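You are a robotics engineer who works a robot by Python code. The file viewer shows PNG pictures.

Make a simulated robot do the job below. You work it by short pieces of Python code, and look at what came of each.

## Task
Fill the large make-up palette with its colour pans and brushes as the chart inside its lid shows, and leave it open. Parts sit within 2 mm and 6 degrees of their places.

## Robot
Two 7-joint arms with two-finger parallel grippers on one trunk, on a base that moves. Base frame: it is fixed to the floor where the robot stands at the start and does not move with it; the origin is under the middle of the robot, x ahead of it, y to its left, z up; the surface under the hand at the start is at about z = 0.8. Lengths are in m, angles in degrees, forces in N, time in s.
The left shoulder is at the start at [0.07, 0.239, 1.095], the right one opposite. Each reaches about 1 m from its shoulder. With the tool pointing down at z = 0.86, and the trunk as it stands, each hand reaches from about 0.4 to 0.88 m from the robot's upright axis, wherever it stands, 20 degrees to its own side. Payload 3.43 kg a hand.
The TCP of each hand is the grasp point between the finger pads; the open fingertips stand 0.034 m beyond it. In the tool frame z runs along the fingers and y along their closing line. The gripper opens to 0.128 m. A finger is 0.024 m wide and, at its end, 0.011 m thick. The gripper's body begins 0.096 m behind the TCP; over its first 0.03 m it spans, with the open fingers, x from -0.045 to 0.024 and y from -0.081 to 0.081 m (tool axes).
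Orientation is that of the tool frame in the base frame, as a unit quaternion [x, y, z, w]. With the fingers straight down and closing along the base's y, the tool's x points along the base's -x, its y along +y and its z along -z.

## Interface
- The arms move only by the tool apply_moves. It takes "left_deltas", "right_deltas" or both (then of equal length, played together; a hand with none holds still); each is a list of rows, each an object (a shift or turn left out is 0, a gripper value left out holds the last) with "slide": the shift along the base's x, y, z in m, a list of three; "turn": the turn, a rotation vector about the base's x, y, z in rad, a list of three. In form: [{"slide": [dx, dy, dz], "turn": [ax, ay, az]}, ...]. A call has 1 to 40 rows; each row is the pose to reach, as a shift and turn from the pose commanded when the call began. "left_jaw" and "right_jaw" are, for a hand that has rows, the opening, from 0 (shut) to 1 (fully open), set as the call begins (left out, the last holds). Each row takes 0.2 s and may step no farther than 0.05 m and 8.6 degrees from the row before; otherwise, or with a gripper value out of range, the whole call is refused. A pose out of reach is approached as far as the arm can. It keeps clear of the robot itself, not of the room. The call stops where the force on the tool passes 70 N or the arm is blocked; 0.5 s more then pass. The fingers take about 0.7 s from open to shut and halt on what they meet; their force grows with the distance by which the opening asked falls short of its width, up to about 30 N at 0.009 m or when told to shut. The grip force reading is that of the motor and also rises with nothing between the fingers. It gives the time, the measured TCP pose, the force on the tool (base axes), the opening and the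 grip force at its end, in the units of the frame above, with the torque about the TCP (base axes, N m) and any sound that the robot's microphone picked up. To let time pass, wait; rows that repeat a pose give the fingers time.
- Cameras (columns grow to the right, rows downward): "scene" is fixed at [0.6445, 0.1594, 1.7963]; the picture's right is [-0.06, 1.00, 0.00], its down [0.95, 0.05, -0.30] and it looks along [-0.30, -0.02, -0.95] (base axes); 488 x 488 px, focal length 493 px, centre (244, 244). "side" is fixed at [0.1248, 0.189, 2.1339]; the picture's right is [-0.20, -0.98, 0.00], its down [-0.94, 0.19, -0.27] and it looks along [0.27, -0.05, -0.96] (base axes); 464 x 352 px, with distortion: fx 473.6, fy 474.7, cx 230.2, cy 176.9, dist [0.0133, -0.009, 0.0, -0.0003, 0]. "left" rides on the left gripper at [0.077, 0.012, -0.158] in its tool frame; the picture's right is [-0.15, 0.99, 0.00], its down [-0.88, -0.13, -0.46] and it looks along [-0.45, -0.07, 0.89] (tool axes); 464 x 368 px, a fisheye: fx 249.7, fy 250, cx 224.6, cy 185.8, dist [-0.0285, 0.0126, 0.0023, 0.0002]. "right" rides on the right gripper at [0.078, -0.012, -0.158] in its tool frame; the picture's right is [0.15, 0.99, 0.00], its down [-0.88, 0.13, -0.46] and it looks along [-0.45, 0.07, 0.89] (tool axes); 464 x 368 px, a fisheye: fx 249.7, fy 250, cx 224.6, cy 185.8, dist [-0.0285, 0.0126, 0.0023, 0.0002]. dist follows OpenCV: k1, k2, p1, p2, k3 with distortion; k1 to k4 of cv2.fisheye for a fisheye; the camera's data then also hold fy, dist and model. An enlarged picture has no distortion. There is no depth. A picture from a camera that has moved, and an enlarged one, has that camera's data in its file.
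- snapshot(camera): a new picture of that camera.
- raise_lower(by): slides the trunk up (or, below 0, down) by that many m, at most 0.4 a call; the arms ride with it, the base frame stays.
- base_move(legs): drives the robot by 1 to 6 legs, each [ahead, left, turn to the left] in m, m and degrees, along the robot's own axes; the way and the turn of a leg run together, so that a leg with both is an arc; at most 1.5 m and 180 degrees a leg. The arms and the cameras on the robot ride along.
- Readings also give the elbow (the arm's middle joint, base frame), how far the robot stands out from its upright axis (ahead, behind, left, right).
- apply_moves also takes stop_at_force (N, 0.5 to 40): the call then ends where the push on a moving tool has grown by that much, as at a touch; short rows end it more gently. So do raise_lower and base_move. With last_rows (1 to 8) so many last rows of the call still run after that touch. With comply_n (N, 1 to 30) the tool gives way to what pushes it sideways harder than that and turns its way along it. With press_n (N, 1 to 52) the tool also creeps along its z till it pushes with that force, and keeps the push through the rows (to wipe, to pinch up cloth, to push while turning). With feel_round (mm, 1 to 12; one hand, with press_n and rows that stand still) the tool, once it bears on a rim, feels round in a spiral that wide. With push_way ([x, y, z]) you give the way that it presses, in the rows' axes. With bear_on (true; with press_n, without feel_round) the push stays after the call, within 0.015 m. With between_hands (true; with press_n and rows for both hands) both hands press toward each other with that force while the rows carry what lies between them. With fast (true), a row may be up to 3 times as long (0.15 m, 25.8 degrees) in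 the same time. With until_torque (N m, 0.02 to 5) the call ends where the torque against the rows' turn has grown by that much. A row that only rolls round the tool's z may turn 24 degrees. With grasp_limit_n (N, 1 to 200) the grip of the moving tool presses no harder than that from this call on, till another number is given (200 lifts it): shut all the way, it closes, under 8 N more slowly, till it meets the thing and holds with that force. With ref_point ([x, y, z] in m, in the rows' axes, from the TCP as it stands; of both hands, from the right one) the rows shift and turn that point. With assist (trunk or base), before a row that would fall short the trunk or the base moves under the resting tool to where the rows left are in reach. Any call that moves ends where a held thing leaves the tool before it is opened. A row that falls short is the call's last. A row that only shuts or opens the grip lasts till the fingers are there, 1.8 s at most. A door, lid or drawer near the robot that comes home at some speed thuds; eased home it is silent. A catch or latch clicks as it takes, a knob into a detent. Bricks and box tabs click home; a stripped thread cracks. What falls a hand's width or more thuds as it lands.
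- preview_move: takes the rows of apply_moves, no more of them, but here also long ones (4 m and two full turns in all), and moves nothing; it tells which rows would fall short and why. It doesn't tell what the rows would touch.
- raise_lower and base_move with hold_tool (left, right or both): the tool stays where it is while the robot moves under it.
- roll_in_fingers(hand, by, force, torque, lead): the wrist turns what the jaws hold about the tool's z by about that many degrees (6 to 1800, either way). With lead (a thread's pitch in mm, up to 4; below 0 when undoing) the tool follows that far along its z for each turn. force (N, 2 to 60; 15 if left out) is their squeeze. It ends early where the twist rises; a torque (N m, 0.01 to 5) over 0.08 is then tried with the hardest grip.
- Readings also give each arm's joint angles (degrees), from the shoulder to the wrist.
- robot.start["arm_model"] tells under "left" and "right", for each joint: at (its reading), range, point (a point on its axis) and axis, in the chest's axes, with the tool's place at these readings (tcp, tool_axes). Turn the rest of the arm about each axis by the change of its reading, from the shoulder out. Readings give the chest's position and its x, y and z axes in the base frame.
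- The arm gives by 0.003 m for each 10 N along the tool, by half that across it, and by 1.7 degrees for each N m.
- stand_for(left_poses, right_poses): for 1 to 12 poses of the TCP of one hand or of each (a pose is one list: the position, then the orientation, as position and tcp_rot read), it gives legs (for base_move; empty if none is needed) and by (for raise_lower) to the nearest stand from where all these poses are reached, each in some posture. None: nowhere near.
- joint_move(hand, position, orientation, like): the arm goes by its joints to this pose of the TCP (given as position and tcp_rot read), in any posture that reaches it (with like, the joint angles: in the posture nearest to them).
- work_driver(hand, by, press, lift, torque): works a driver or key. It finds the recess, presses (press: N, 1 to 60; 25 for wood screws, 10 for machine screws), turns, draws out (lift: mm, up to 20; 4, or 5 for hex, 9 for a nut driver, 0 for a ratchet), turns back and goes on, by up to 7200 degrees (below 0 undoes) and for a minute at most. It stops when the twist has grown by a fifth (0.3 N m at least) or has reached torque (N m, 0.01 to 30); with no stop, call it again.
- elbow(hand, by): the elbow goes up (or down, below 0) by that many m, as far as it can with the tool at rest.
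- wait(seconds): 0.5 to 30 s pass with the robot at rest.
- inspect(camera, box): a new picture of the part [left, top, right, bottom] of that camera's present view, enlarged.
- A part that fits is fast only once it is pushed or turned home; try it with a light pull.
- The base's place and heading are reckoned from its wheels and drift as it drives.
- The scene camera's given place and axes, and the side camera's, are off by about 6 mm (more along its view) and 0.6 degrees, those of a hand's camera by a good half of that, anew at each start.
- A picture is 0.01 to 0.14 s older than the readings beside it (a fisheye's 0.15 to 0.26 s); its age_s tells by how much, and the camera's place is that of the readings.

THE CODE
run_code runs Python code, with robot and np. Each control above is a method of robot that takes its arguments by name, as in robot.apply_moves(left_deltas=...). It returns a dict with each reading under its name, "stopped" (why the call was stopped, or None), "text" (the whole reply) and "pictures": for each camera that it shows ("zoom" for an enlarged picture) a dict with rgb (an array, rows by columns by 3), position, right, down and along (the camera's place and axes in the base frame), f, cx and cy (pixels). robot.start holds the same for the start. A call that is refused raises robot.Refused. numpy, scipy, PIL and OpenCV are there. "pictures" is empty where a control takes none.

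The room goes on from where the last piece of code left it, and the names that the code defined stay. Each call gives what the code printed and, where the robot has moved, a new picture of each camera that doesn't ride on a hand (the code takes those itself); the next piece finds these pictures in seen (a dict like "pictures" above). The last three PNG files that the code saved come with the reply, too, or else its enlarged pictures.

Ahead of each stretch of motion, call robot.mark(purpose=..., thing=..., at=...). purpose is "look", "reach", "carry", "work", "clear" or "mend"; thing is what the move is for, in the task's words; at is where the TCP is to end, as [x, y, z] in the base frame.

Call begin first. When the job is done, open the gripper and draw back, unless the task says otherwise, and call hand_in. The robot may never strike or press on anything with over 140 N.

Request:
begin()

```text
The code runs in /workdir/runs/start0.
time: 0.0
left_position: [0.4333, 0.4163, 1.1497]
left_tcp_rot: [-0.001, 1.0, 0.0, 0.001]
left_force: [0.2, -0.3, 0.2]
left_wrist_torque: [0.0, 0.0, 0.02]
left_finger_gap: 0.1279
left_finger_force: 0.1
left_joint angles: [-4.9, 129.7, 22.0, 110.3, 131.9, -88.3, 29.5]
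left_elbow: [0.1252, 0.5584, 1.3759]
right_position: [0.6733, -0.0945, 1.0704]
right_tcp_rot: [0.0, 1.0, -0.002, -0.001]
right_force: [0.0, 0.4, -0.5]
right_wrist_torque: [-0.03, -0.02, -0.01]
right_finger_gap: 0.1279
right_finger_force: 0.0
right_joint angles: [98.0, 17.3, -68.1, 74.1, 90.8, -115.3, 58.4]
right_elbow: [0.4783, -0.3382, 1.1696]
trunk travel left (down, up): [-0.575, 0.365]
robot x, y, heading: [0.0008, 0.0009, -0.0]
stands out: [0.73, 0.299, 0.651, 0.422]
chest position: [0.0037, 0.0011, 1.095]
chest axes: [[1.0, 0.0, -0.0037], [0.0, 1.0, -0.0012], [0.0037, 0.0012, 1.0]]
at 0 s; pictures: scene, side
```

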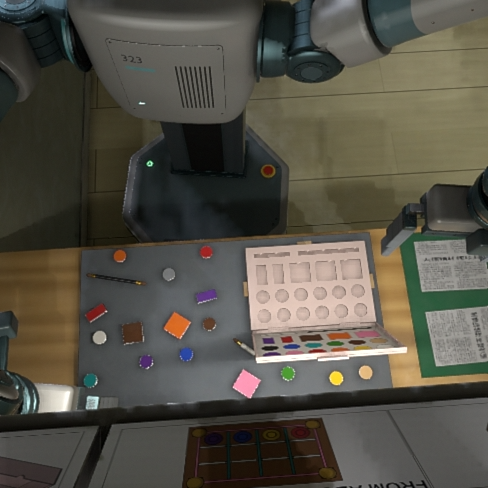

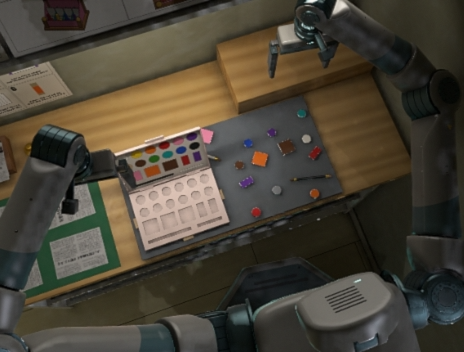

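```python
import numpy as np, cv2
from PIL import Image
def sv(p,name):
    Image.fromarray(p['rgb']).save(name)
print(robot.start.keys())
a=robot.inspect(camera='scene',box=[235,230,415,410]); print(a['text']); print({k:v for k,v in a['pictures']['zoom'].items() if k!='rgb'},a['pictures']['zoom']['rgb'].shape)
sv(a['pictures']['zoom'],'a.png')
b=robot.inspect(camera='side',box=[110,120,230,210]); sv(b['pictures']['zoom'],'b.png')
c=robot.inspect(camera='scene',box=[75,230,255,410]); sv(c['pictures']['zoom'],'c.png')
```

```text
dict_keys(['stopped', 'text', 'time', 'left_position', 'left_tcp_rot', 'left_force', 'left_wrist_torque', 'left_finger_gap', 'left_finger_force', 'left_joint angles', 'left_elbow', 'right_position', 'right_tcp_rot', 'right_force', 'right_wrist_torque', 'right_finger_gap', 'right_finger_force', 'right_joint angles', 'right_elbow', 'trunk travel left (down, up)', 'robot x, y, heading', 'stands out', 'chest position', 'chest axes', 'pictures', 'arm_model'])
2.71 times; it has an f, cx and cy of its own
{'position': array([0.6445, 0.1594, 1.7963]), 'right': array([-0.0566,  0.9984,  0.    ]), 'down': array([ 0.9534,  0.054 , -0.2968]), 'along': array([-0.2963, -0.0168, -0.9549]), 'f': 1336.9, 'cx': 24.4, 'cy': 38.0, 'age_s': 0.108} (488, 488, 3)
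at 0 s; pictures: a.png, b.png, c.png
```

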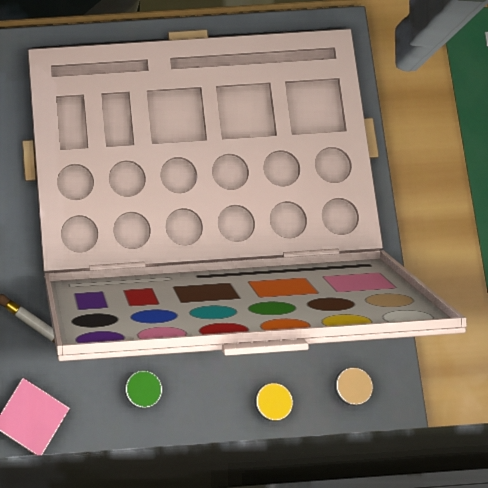

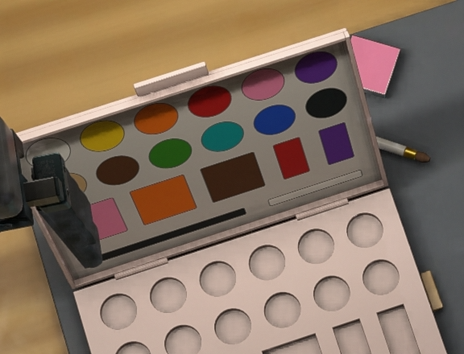

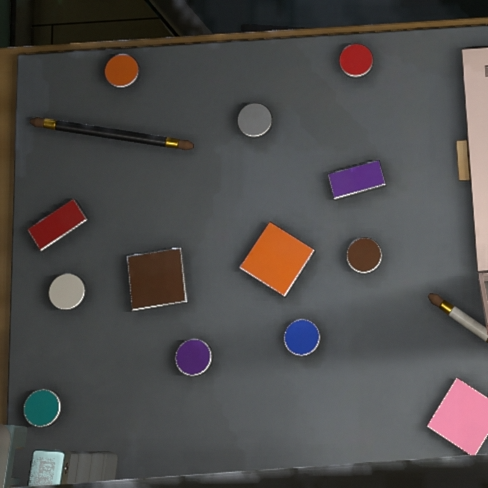

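```python
def ins(cam,box,name=None,scale=2):
    r=robot.inspect(camera=cam,box=box)
    p=r['pictures']['zoom']
    if name:
        im=Image.fromarray(p['rgb'])
        if scale!=1: im=im.resize((int(im.width*scale),int(im.height*scale)),Image.BICUBIC)
        im.save(name)
    return p
ins('side',[190,90,340,230],'a.png')
ins('side',[110,100,240,260],'b.png')
ins('scene',[230,310,415,410],'c.png')
```

```text
at 0 s; pictures: a.png, b.png, c.png
```

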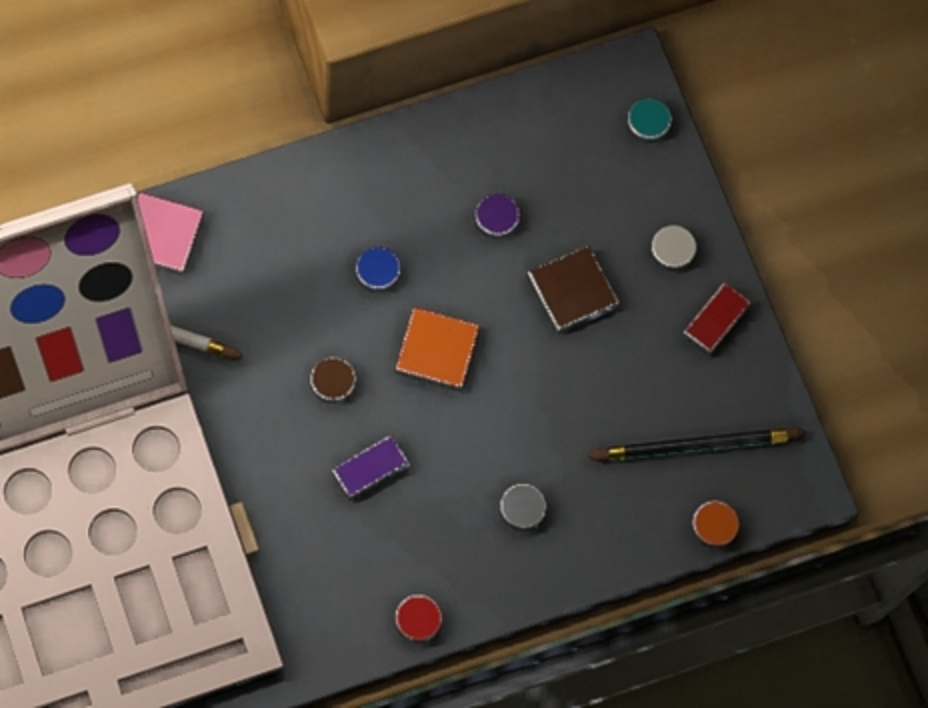

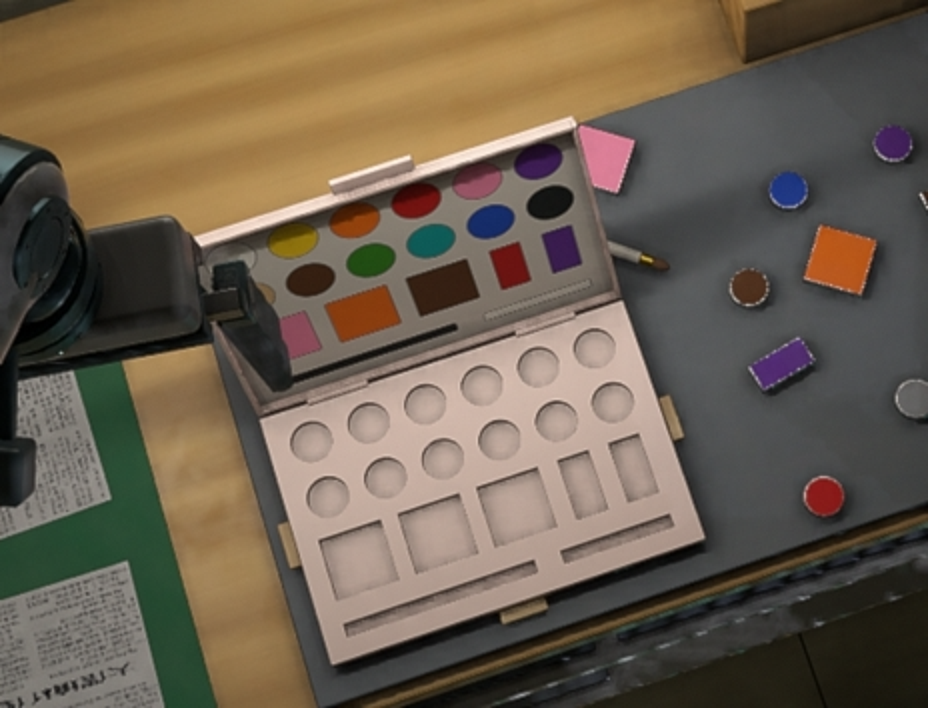

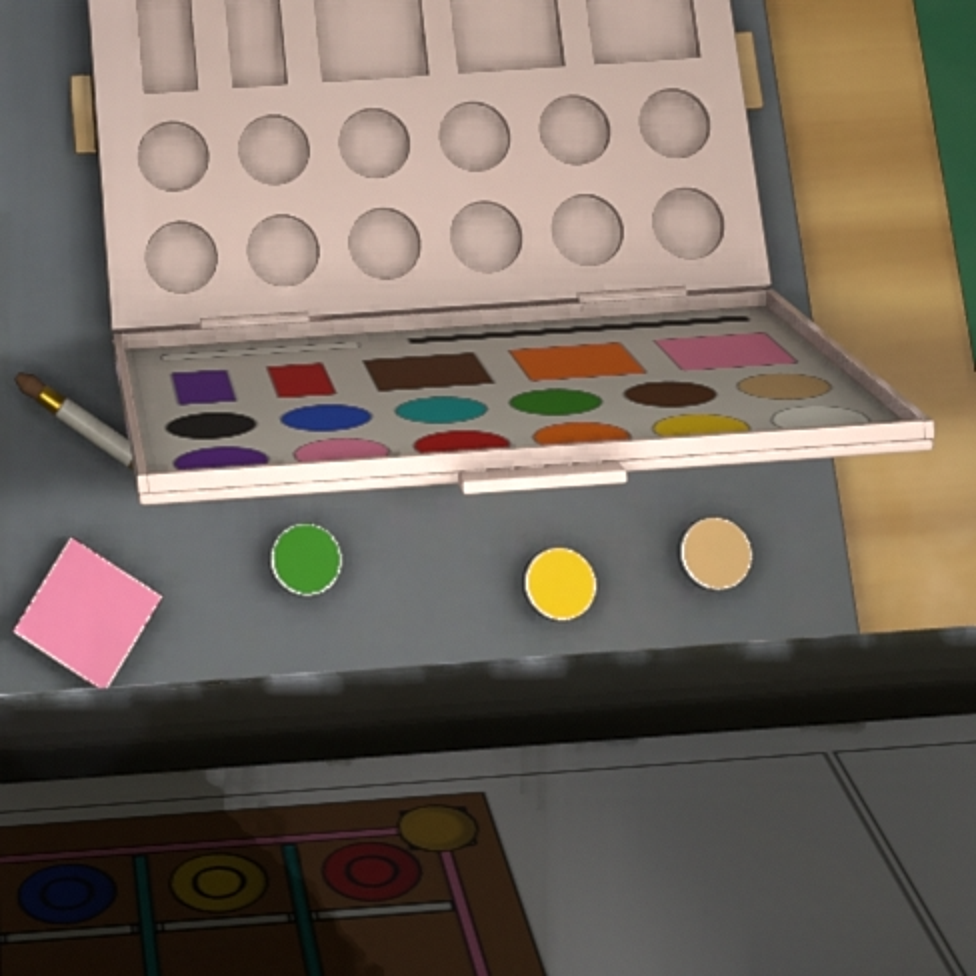

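```python
L=robot.snapshot(camera='left'); R=robot.snapshot(camera='right')
print(L['text']); 
pl=L['pictures']['left']; pr=R['pictures']['right']
print({k:v for k,v in pl.items() if k!='rgb'}); print({k:v for k,v in pr.items() if k!='rgb'})
def up(p,name,s=2):
    im=Image.fromarray(p['rgb']); im.resize((int(im.width*s),int(im.height*s)),Image.BICUBIC).save(name)
up(pl,'a.png'); up(pr,'b.png')
ps=robot.snapshot(camera='side')['pictures']['side']; up(ps,'c.png')
print({k:v for k,v in ps.items() if k!='rgb'})
print(robot.start['arm_model'])
```

```text
taken
{'position': array([0.3569, 0.4294, 1.3074]), 'right': array([ 0.1441,  0.9896, -0.0017]), 'down': array([ 0.8805, -0.1274,  0.4565]), 'along': array([ 0.4515, -0.0673, -0.8897]), 'f': 249.7, 'cx': 224.6, 'cy': 185.8, 'fy': 250.0, 'dist': array([-0.0285,  0.0126,  0.0023,  0.0002]), 'model': 'fisheye', 'age_s': 0.221}
{'position': array([ 0.5969, -0.1064,  1.2289]), 'right': array([-0.1465,  0.9892, -0.0016]), 'down': array([0.8812, 0.1313, 0.4541]), 'along': array([ 0.4495,  0.0651, -0.891 ]), 'f': 249.7, 'cx': 224.6, 'cy': 185.8, 'fy': 250.0, 'dist': array([-0.0285,  0.0126,  0.0023,  0.0002]), 'model': 'fisheye', 'age_s': 0.23}
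{'position': array([0.1248, 0.189 , 2.1339]), 'right': array([-0.1964, -0.9805,  0.    ]), 'down': array([-0.943 ,  0.1889, -0.2739]), 'along': array([ 0.2685, -0.0538, -0.9618]), 'f': 473.6, 'cx': 230.2, 'cy': 176.9, 'fy': 474.7, 'dist': array([ 0.0133, -0.009 ,  0.    , -0.0003,  0.    ]), 'model': 'radial', 'age_s': 0.081}
{'left': {'at': [-4.95, 129.75, 22.0, 110.33, 131.91, -88.31, 29.52], 'range': [[-66.0, 170.0], [-23.0, 147.0], [-147.0, 147.0], [2.0, 144.0], [-164.0, 164.0], [-115.0, 115.0], [-172.0, 172.0]], 'point': [[0.066, 0.162, 0.0008], [0.066, 0.2381, 0.0009], [0.0728, 0.3368, 0.0829], [0.1195, 0.5593, 0.2811], [0.2256, 0.5272, 0.3004], [0.4249, 0.4146, 0.2948], [0.4252, 0.4147, 0.2398]], 'axis': [[0.0, -1.0, -0.0012], [0.9966, 0.0001, -0.0826], [-0.0528, -0.7681, -0.6382], [0.3145, 0.5938, -0.7406], [-0.8704, 0.4917, 0.0246], [-0.4919, -0.8706, -0.005], [-0.0067, -0.0019, 1.0]], 'slides': [False, False, False, False, False, False, False], 'tcp': [0.4264, 0.4151, 0.0588], 'tool_axes': [[-1.0, -0.0009, -0.0067], [-0.0009, 1.0, 0.0019], [0.0067, 0.0019, -1.0]]}, 'right': {'at': [97.97, 17.32, -68.1, 74.05, 90.83, -115.28, 58.36], 'range': [[-66.0, 170.0], [-23.0, 147.0], [-147.0, 147.0], [2.0, 144.0], [-164.0, 164.0], [-115.0, 115.0], [-172.0, 172.0]], 'point': [[0.066, -0.1646, 0.0004], [0.066, -0.2408, 0.0003], [0.1874, -0.279, 0.0177], [0.478, -0.3395, 0.0717], [0.5564, -0.2739, 0.1187], [0.6644, -0.0978, 0.2174], [0.6647, -0.0978, 0.1624]], 'axis': [[0.0, -1.0, -0.0012], [0.1423, 0.0012, -0.9898], [0.9449, -0.2979, 0.1355], [-0.242, -0.3572, 0.9021], [0.4715, 0.7693, 0.4311], [0.8514, -0.5245, 0.0047], [0.0063, 0.0013, -1.0]], 'slides': [False, False, False, False, False, False, False], 'tcp': [0.6659, -0.0975, -0.0186], 'tool_axes': [[-1.0, 0.0, -0.0063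], [0.0, 1.0, 0.0013], [0.0063, 0.0013, -1.0]]}}
at 0 s; pictures: a.png, b.png, c.png
```

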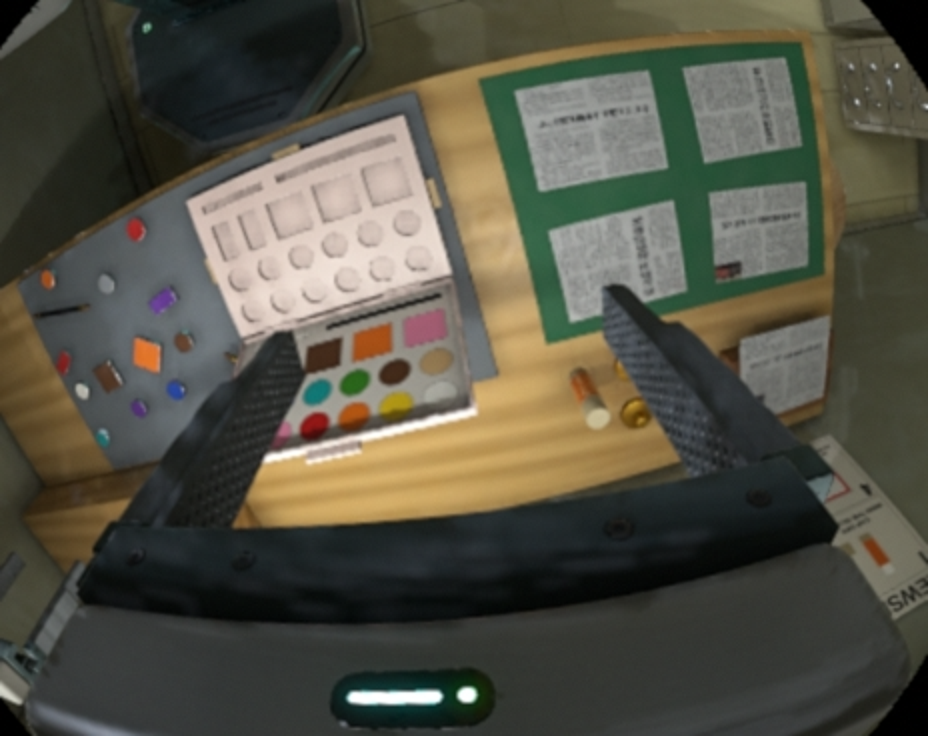

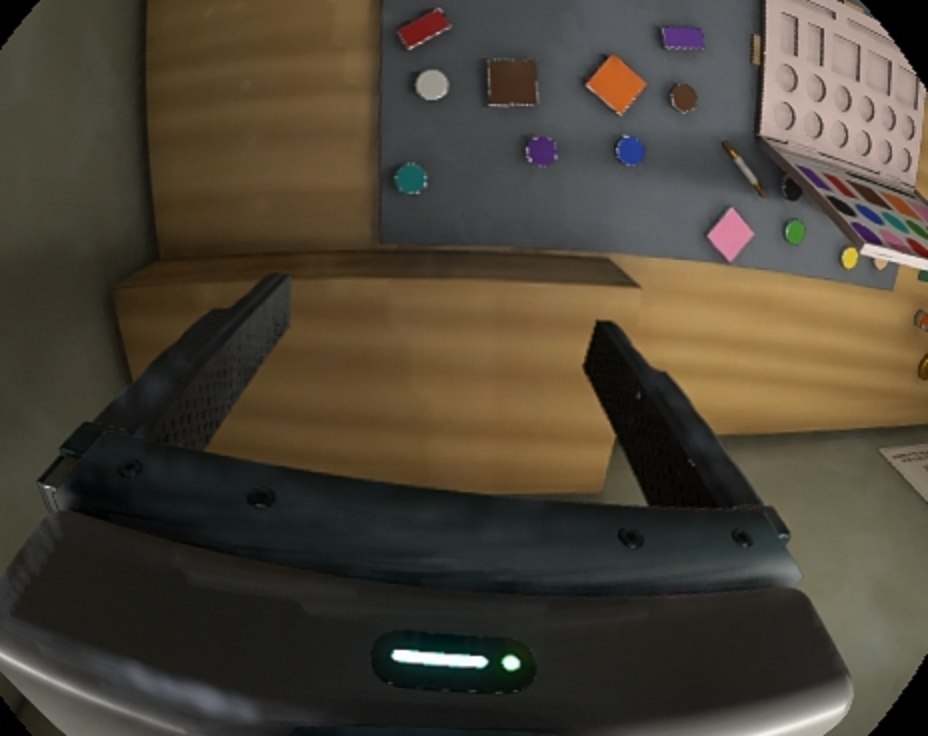

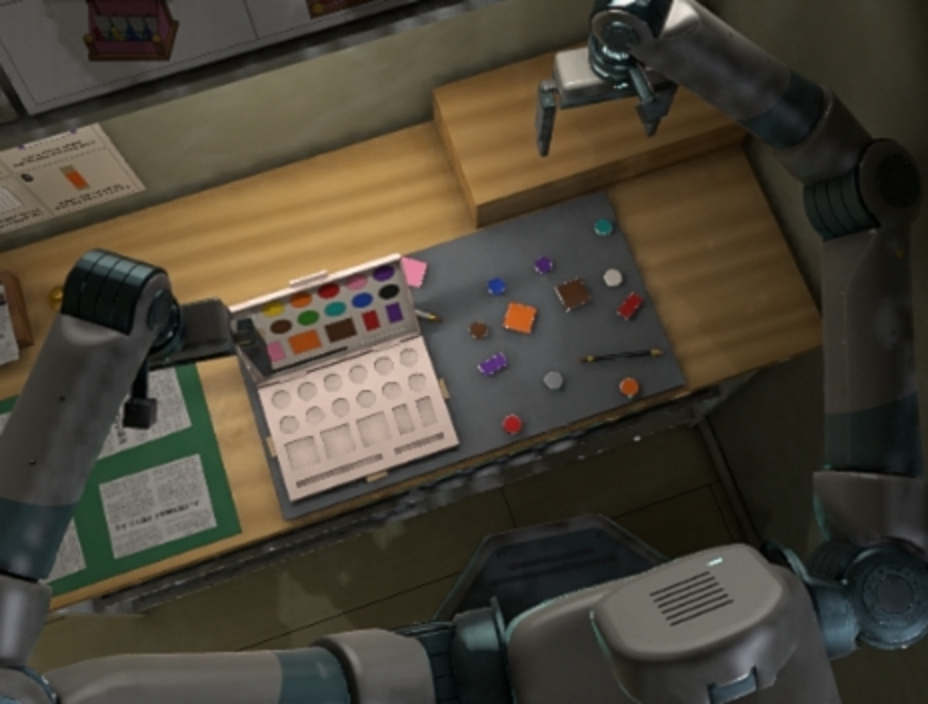

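```python
z1=ins('right',[345,50,464,160],'a.png')
z2=ins('left',[110,130,250,250],'b.png')
z3=ins('left',[85,45,245,185],'c.png')
for z in (z1,z2): print({k:v for k,v in z.items() if k!='rgb'})
```

```text
{'position': array([ 0.5969, -0.1064,  1.2289]), 'right': array([-0.1465,  0.9892, -0.0016]), 'down': array([0.8812, 0.1313, 0.4541]), 'along': array([ 0.4495,  0.0651, -0.891 ]), 'f': 373.4, 'cx': -197.9, 'cy': 440.4, 'age_s': 0.23}
{'position': array([0.3569, 0.4294, 1.3074]), 'right': array([ 0.1441,  0.9896, -0.0017]), 'down': array([ 0.8805, -0.1274,  0.4565]), 'along': array([ 0.4515, -0.0673, -0.8897]), 'f': 753.9, 'cx': 384.9, 'cy': 217.1, 'age_s': 0.221}
at 0 s; pictures: a.png, b.png, c.png
```

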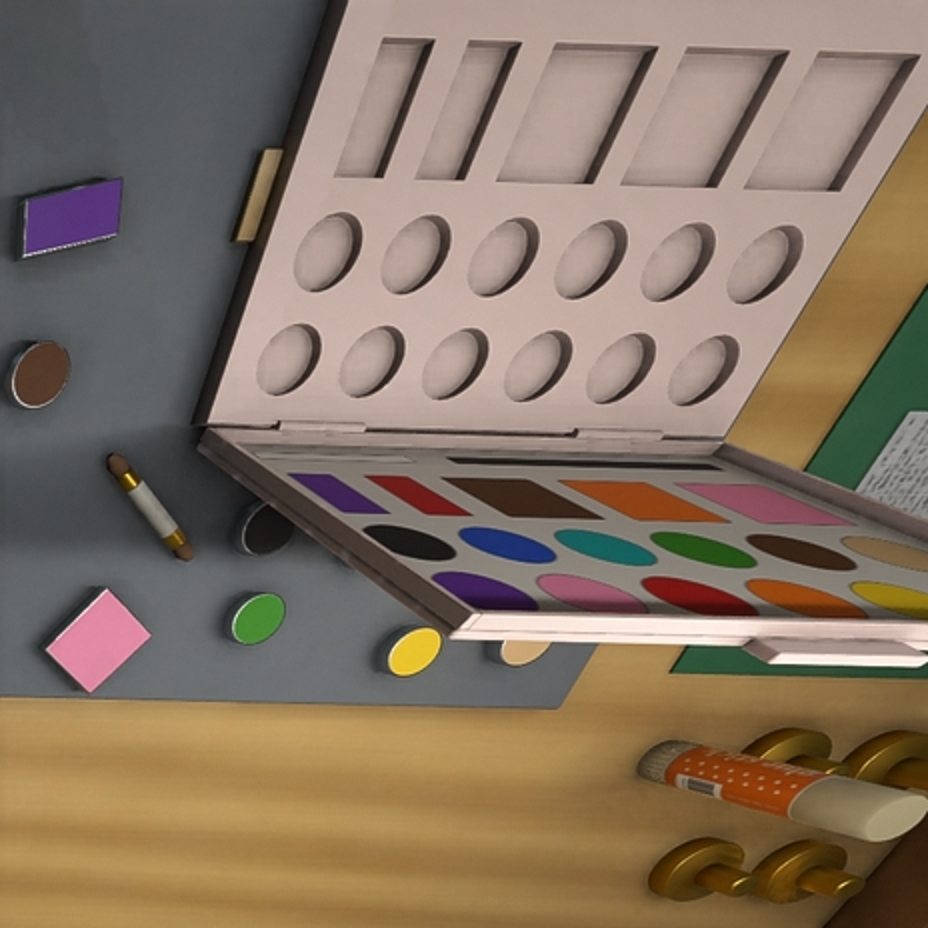

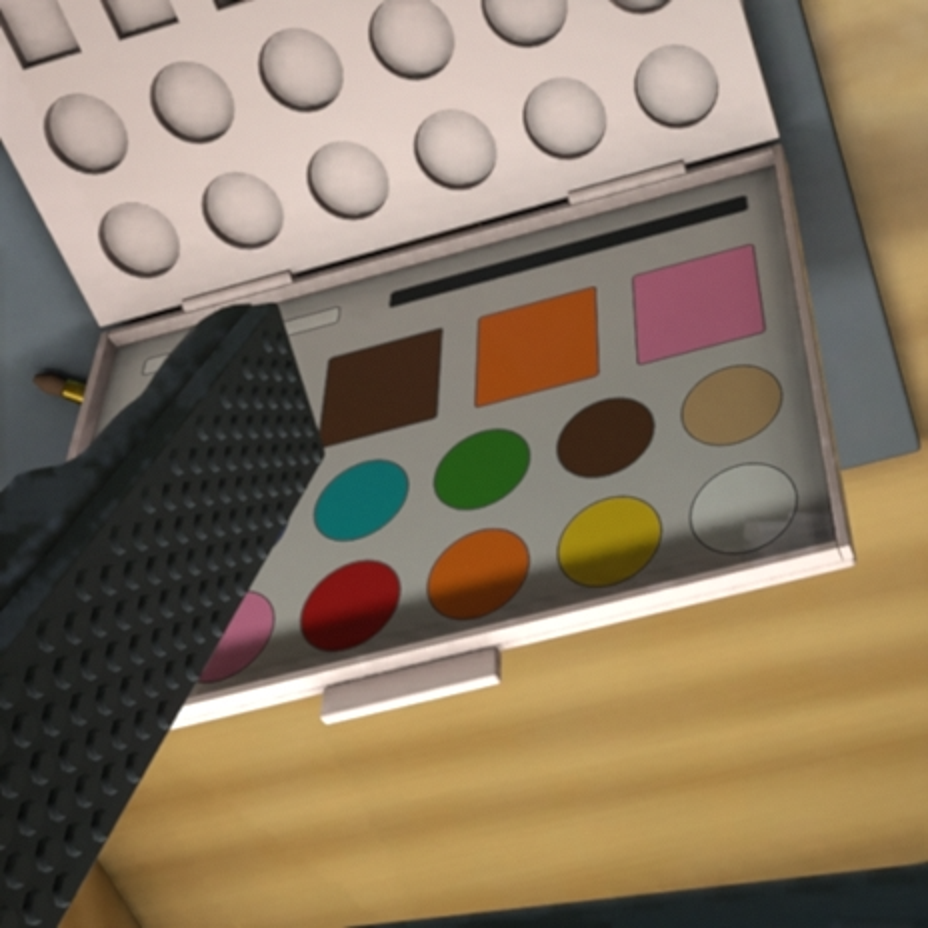

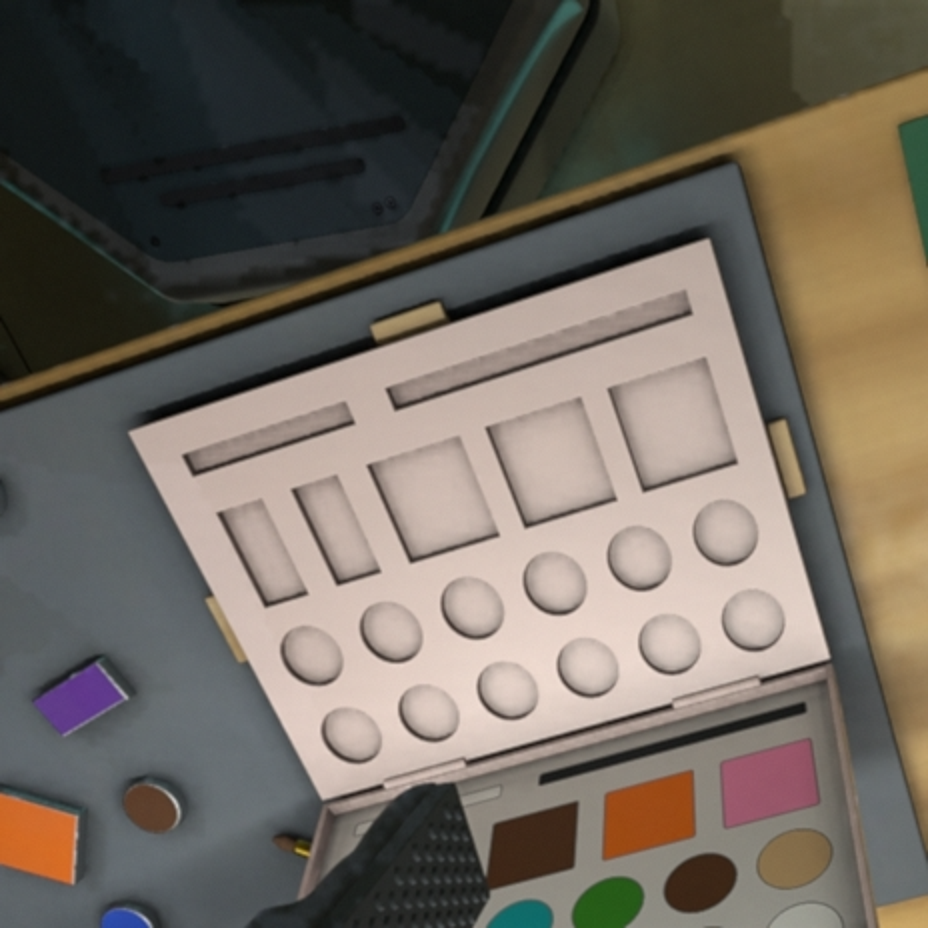

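```python
from scipy.optimize import least_squares
from scipy.spatial.transform import Rotation as Rot
def ray(p,u,v):
    x=(u-p['cx'])/p['f']; y=(v-p['cy'])/p.get('fy',p['f'])
    if p.get('model')=='fisheye':
        K=np.eye(3); pt=cv2.fisheye.undistortPoints(np.array([[[x,y]]],float),K,np.array(p['dist'],float)); x,y=pt[0,0]
    elif p.get('model')=='radial':
        pt=cv2.undistortPoints(np.array([[[x,y]]],float),np.eye(3),np.array(p['dist'],float)); x,y=pt[0,0]
    d=np.array(p['along'])+x*np.array(p['right'])+y*np.array(p['down'])
    return np.array(p['position'],float),d/np.linalg.norm(d)
def onz(p,u,v,z):
    o,d=ray(p,u,v); return o+d*(z-o[2])/d[2]
def tri(obs):
    A=np.zeros((3,3));b=np.zeros(3);rs=[]
    for p,u,v in obs:
        o,d=ray(p,u,v); M=np.eye(3)-np.outer(d,d);A+=M;b+=M@o;rs.append((o,M))
    X=np.linalg.solve(A,b); return X,[round(float(np.linalg.norm(M@(X-o))*1000),1) for o,M in rs]
def proj(p,X):
    X=np.atleast_2d(X)-np.array(p['position'])
    x=X@p['right'];y=X@p['down'];z=X@p['along']
    if p.get('model')=='fisheye':
        r=np.hypot(x,y); th=np.arctan2(r,z); k=p['dist']; td=th*(1+k[0]*th**2+k[1]*th**4+k[2]*th**6+k[3]*th**8)
        x=x/r*td;y=y/r*td
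    else:
        x=x/z;y=y/z
        if p.get('model')=='radial':
            k=p['dist'];r2=x*x+y*y;s=1+k[0]*r2+k[1]*r2*r2+k[4]*r2**3
            x,y=x*s+2*k[2]*x*y+k[3]*(r2+2*x*x),y*s+k[2]*(r2+2*y*y)+2*k[3]*x*y
    return np.c_[p['cx']+p['f']*x,p['cy']+p.get('fy',p['f'])*y]
np.set_printoptions(precision=4,suppress=True,linewidth=150)
sa=a['pictures']['zoom']; sc_=c['pictures']['zoom']
sd=ins('side',[110,100,240,260]); sd2=ins('side',[190,90,340,230])
print('hinge R corner',tri([(sa,44,268),(sd,622/2,300/2),(z1,210/2,423/2),(z3,322/2,799/2)]))
print('hinge L corner',tri([(sa,381.5,249),(sd,263/2,416/2),(z1,723/2,439/2),(z3,830/2,661/2)]))
print('front R corner',tri([(sa,29,48.5),(sd,705/2,540/2),(z3,130/2,433/2)]))
print('front L corner',tri([(sa,351,29.5),(sd,332/2,662/2),(z3,709/2,239/2)]))
print('lid top R',tri([(sa,58,359),(sd,574/2,118/2),(z1,452/2,636/2)]))
print('lid top L',tri([(sa,465,331),(z2,853/2,564/2)]))
for n,s,d in [('teal',(42,408),(650,118)),('red',(356,60),(419,617)),('orange',(121,69),(716,522)),('blue',(302,337),(378,267)),('brown',(364,254),(333,378))]:
    print(n,tri([(sc_,*s),(sd2,d[0]/2,d[1]/2)]))
print('green',tri([(sa,144,389),(z1,257/2,618/2)]))
print('yellow',tri([(sa,275,401),(z1,414/2,651/2)]))
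print('black',onz(z1,266/2,527/2,0.81))
print('brush',onz(z1,112/2,455/2,0.81),onz(z1,189/2,559/2,0.81))
```

```text
hinge R corner (array([0.5236, 0.1666, 0.8269]), [7.3, 3.9, 2.5, 3.8])
hinge L corner (array([0.4941, 0.4085, 0.8246]), [5.8, 4.3, 2.5, 3.4])
front R corner (array([0.3594, 0.147 , 0.8325]), [5.6, 3.5, 5.4])
front L corner (array([0.3296, 0.387 , 0.8394]), [2.4, 3.9, 4.0])
lid top R (array([0.5941, 0.1752, 0.9757]), [4.7, 3.4, 2.6])
lid top L (array([0.5605, 0.4192, 0.9827]), [1.3, 1.3])
teal (array([ 0.631 , -0.1258,  0.8506]), [0.1, 0.1])
red (array([0.3713, 0.0672, 0.8473]), [1.0, 1.0])
orange (array([ 0.3898, -0.1032,  0.8539]), [0.6, 0.6])
blue (array([0.5735, 0.0466, 0.8479]), [0.1, 0.1])
brown (array([0.5138, 0.085 , 0.8483]), [0.2, 0.2])
green (array([0.5987, 0.2415, 0.815 ]), [2.7, 2.7])
yellow (array([0.6018, 0.3346, 0.8143]), [2.9, 2.9])
black [0.5599 0.2262 0.81  ]
brush [0.5414 0.1348 0.81  ] [0.5796 0.1951 0.81  ]
at 0 s; pictures: 014_zoom.png, 015_zoom.png
```

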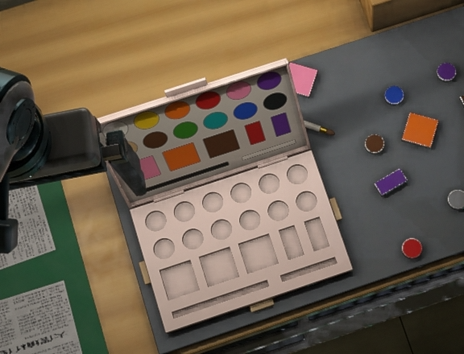

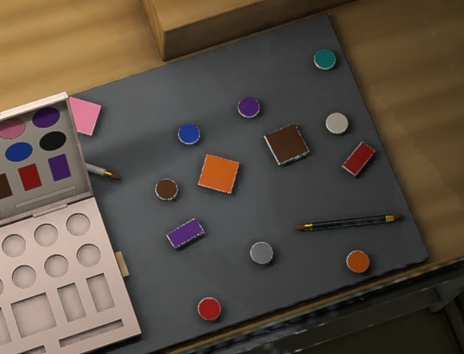

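```python
q1=ins('right',[352,62,412,138],'a.png')
q2=ins('right',[375,15,445,85],'b.png')
q3=ins('right',[290,5,365,90],'c.png')
for z in (q1,q2,q3): print({k:v for k,v in z.items() if k in('f','cx','cy')},z['rgb'].shape)
```

```text
{'f': 919.6, 'cx': -527.0, 'cy': 657.1} (464, 464, 3)
{'f': 282.3, 'cx': -141.6, 'cy': 605.2} (464, 464, 3)
{'f': 725.4, 'cx': -169.1, 'cy': 765.7} (464, 464, 3)
at 0 s; pictures: a.png, b.png, c.png
```

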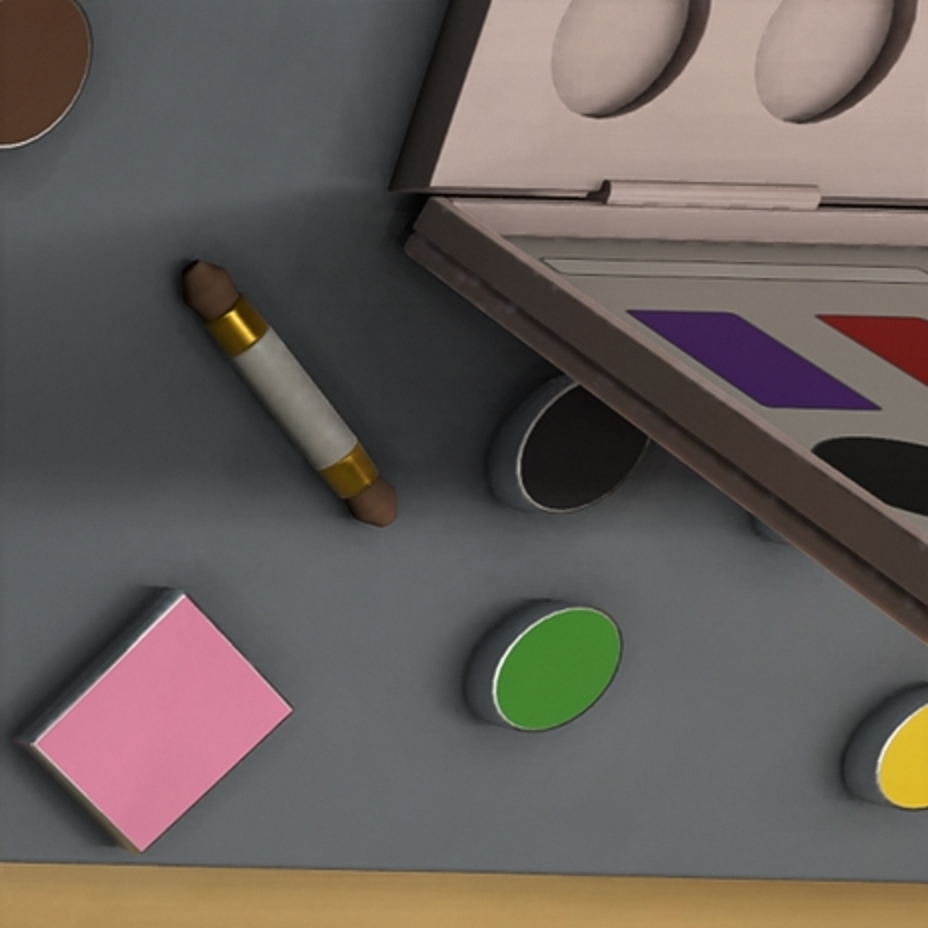

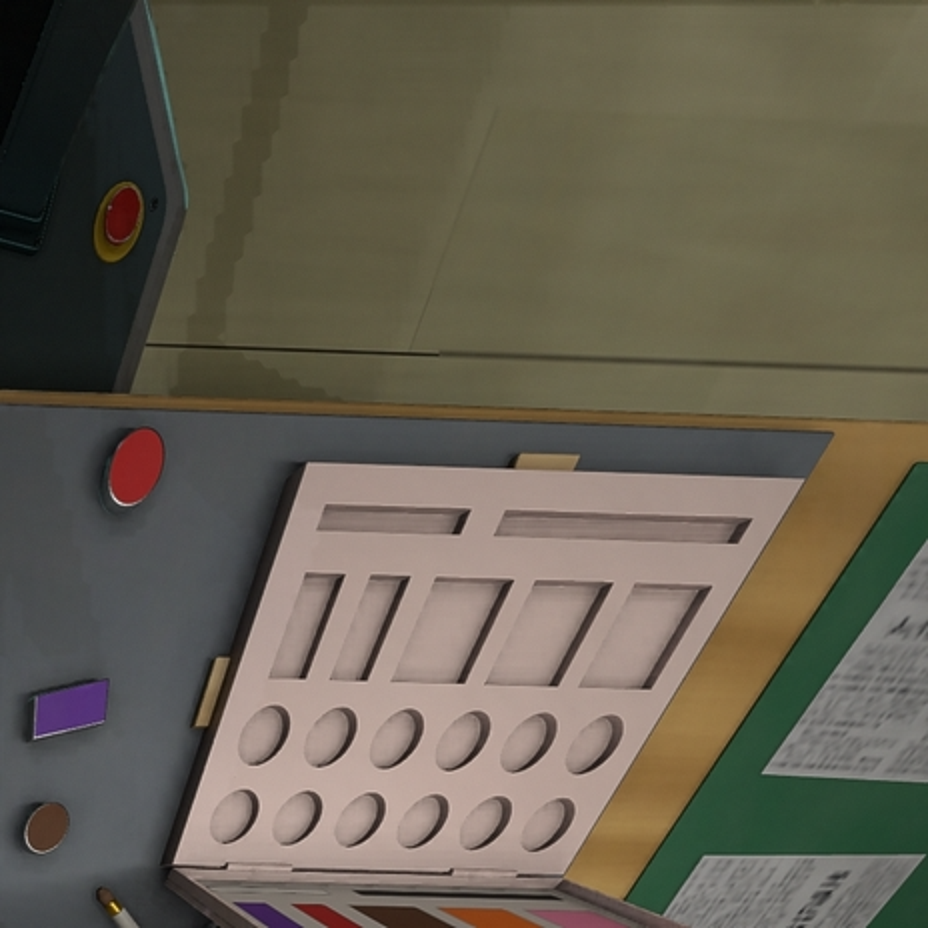

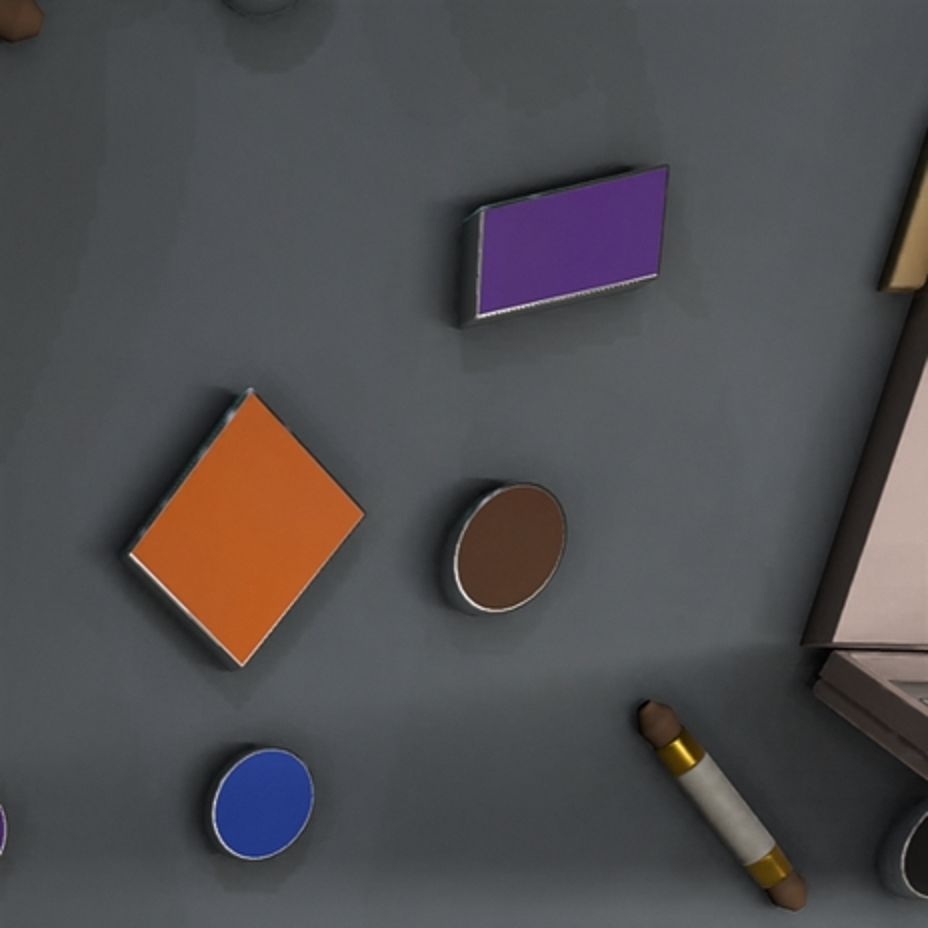

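```python
import os,glob
CAM0={'scene':robot.snapshot(camera='scene')['pictures']['scene'],'side':ps,'left':pl,'right':pr}
def zoom_at(cam,X,half,full=None):
    P=full or CAM0[cam]; u,v=proj(P,X)[0]; H,W=P['rgb'].shape[:2]
    hh=half*(H/W if cam=='side' else 1)
    l=min(max(u-half,0),W-2*half); t=min(max(v-hh,0),H-2*hh)
    return robot.inspect(camera=cam,box=[int(round(l)),int(round(t)),int(round(l+2*half)),int(round(t+2*hh))])['pictures']['zoom']
def blob(p,u,v,tol=28,r=3):
    img=cv2.GaussianBlur(p['rgb'],(0,0),0.8).astype(np.float32)
    u=int(round(u));v=int(round(v))
    c=img[v-r:v+r+1,u-r:u+r+1].reshape(-1,3).mean(0)
    m=(np.linalg.norm(img-c,axis=2)<tol).astype(np.uint8)
    m=cv2.morphologyEx(m,cv2.MORPH_OPEN,np.ones((3,3),np.uint8))
    n,lab=cv2.connectedComponents(m); m=(lab==lab[v,u])&(lab>0)
    return m,c
pans0={'orange':(121,69),'red':(356,60),'grey':(254,119),'purpleR':(357,179),'redR':(57,224),'white':(66,291),'brownS':(157,279),'orangeS':(277,259),'brown':(364,254),'blue':(302,337),'purple':(193,356),'teal':(42,408)}
P0={k:onz(sc_,*v,0.812) for k,v in pans0.items()}
for k,v in {'green':(144,389),'yellow':(275,401),'tan':(355,386),'pinkS':(33,417)}.items(): P0[k]=onz(sa,*v,0.812)
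for k in P0: print(k,P0[k])
# wide zooms per camera
Z={}
Z['sc1']=robot.inspect(camera='scene',box=[75,240,165,330])['pictures']['zoom']
Z['sc2']=robot.inspect(camera='scene',box=[75,310,165,400])['pictures']['zoom']
Z['sc3']=robot.inspect(camera='scene',box=[150,240,245,335])['pictures']['zoom']
Z['sc4']=robot.inspect(camera='scene',box=[170,310,265,405])['pictures']['zoom']
Z['sc5']=robot.inspect(camera='scene',box=[275,305,380,410])['pictures']['zoom']
Z['sc6']=robot.inspect(camera='scene',box=[240,235,385,380])['pictures']['zoom']
Z['sd1']=robot.inspect(camera='side',box=[225,100,345,191])['pictures']['zoom']
Z['sd2']=robot.inspect(camera='side',box=[225,140,345,231])['pictures']['zoom']
Z['sd3']=robot.inspect(camera='side',box=[118,162,238,253])['pictures']['zoom']
Z['sd4']=robot.inspect(camera='side',box=[110,115,230,206])['pictures']['zoom']
Z['r1']=robot.inspect(camera='right',box=[190,0,290,100])['pictures']['zoom']
Z['r2']=q3;Z['r3']=q1;Z['r4']=z1
Z['l1']=robot.inspect(camera='left',box=[10,105,110,225])['pictures']['zoom']
Z['l2']=z3;Z['l3']=z2
up(Z['sc6'],'a.png');up(Z['sd3'],'b.png');up(Z['l1'],'c.png')
```

```text
orange [ 0.3785 -0.1142  0.812 ]
red [0.3612 0.0648 0.812 ]
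grey [ 0.4119 -0.0086  0.812 ]
purpleR [0.4534 0.0729 0.812 ]
redR [ 0.4996 -0.1458  0.812 ]
white [ 0.5479 -0.1321  0.812 ]
brownS [ 0.5355 -0.0671  0.812 ]
orangeS [0.516 0.019 0.812]
brown [0.5088 0.0824 0.812 ]
blue [0.5708 0.0424 0.812 ]
purple [ 0.5885 -0.0345  0.812 ]
teal [ 0.6304 -0.1374  0.812 ]
green [0.5958 0.242  0.812 ]
yellow [0.5988 0.3353 0.812 ]
tan [0.5853 0.3922 0.812 ]
pinkS [0.6195 0.1641 0.812 ]
at 0 s; pictures: a.png, b.png, c.png
```

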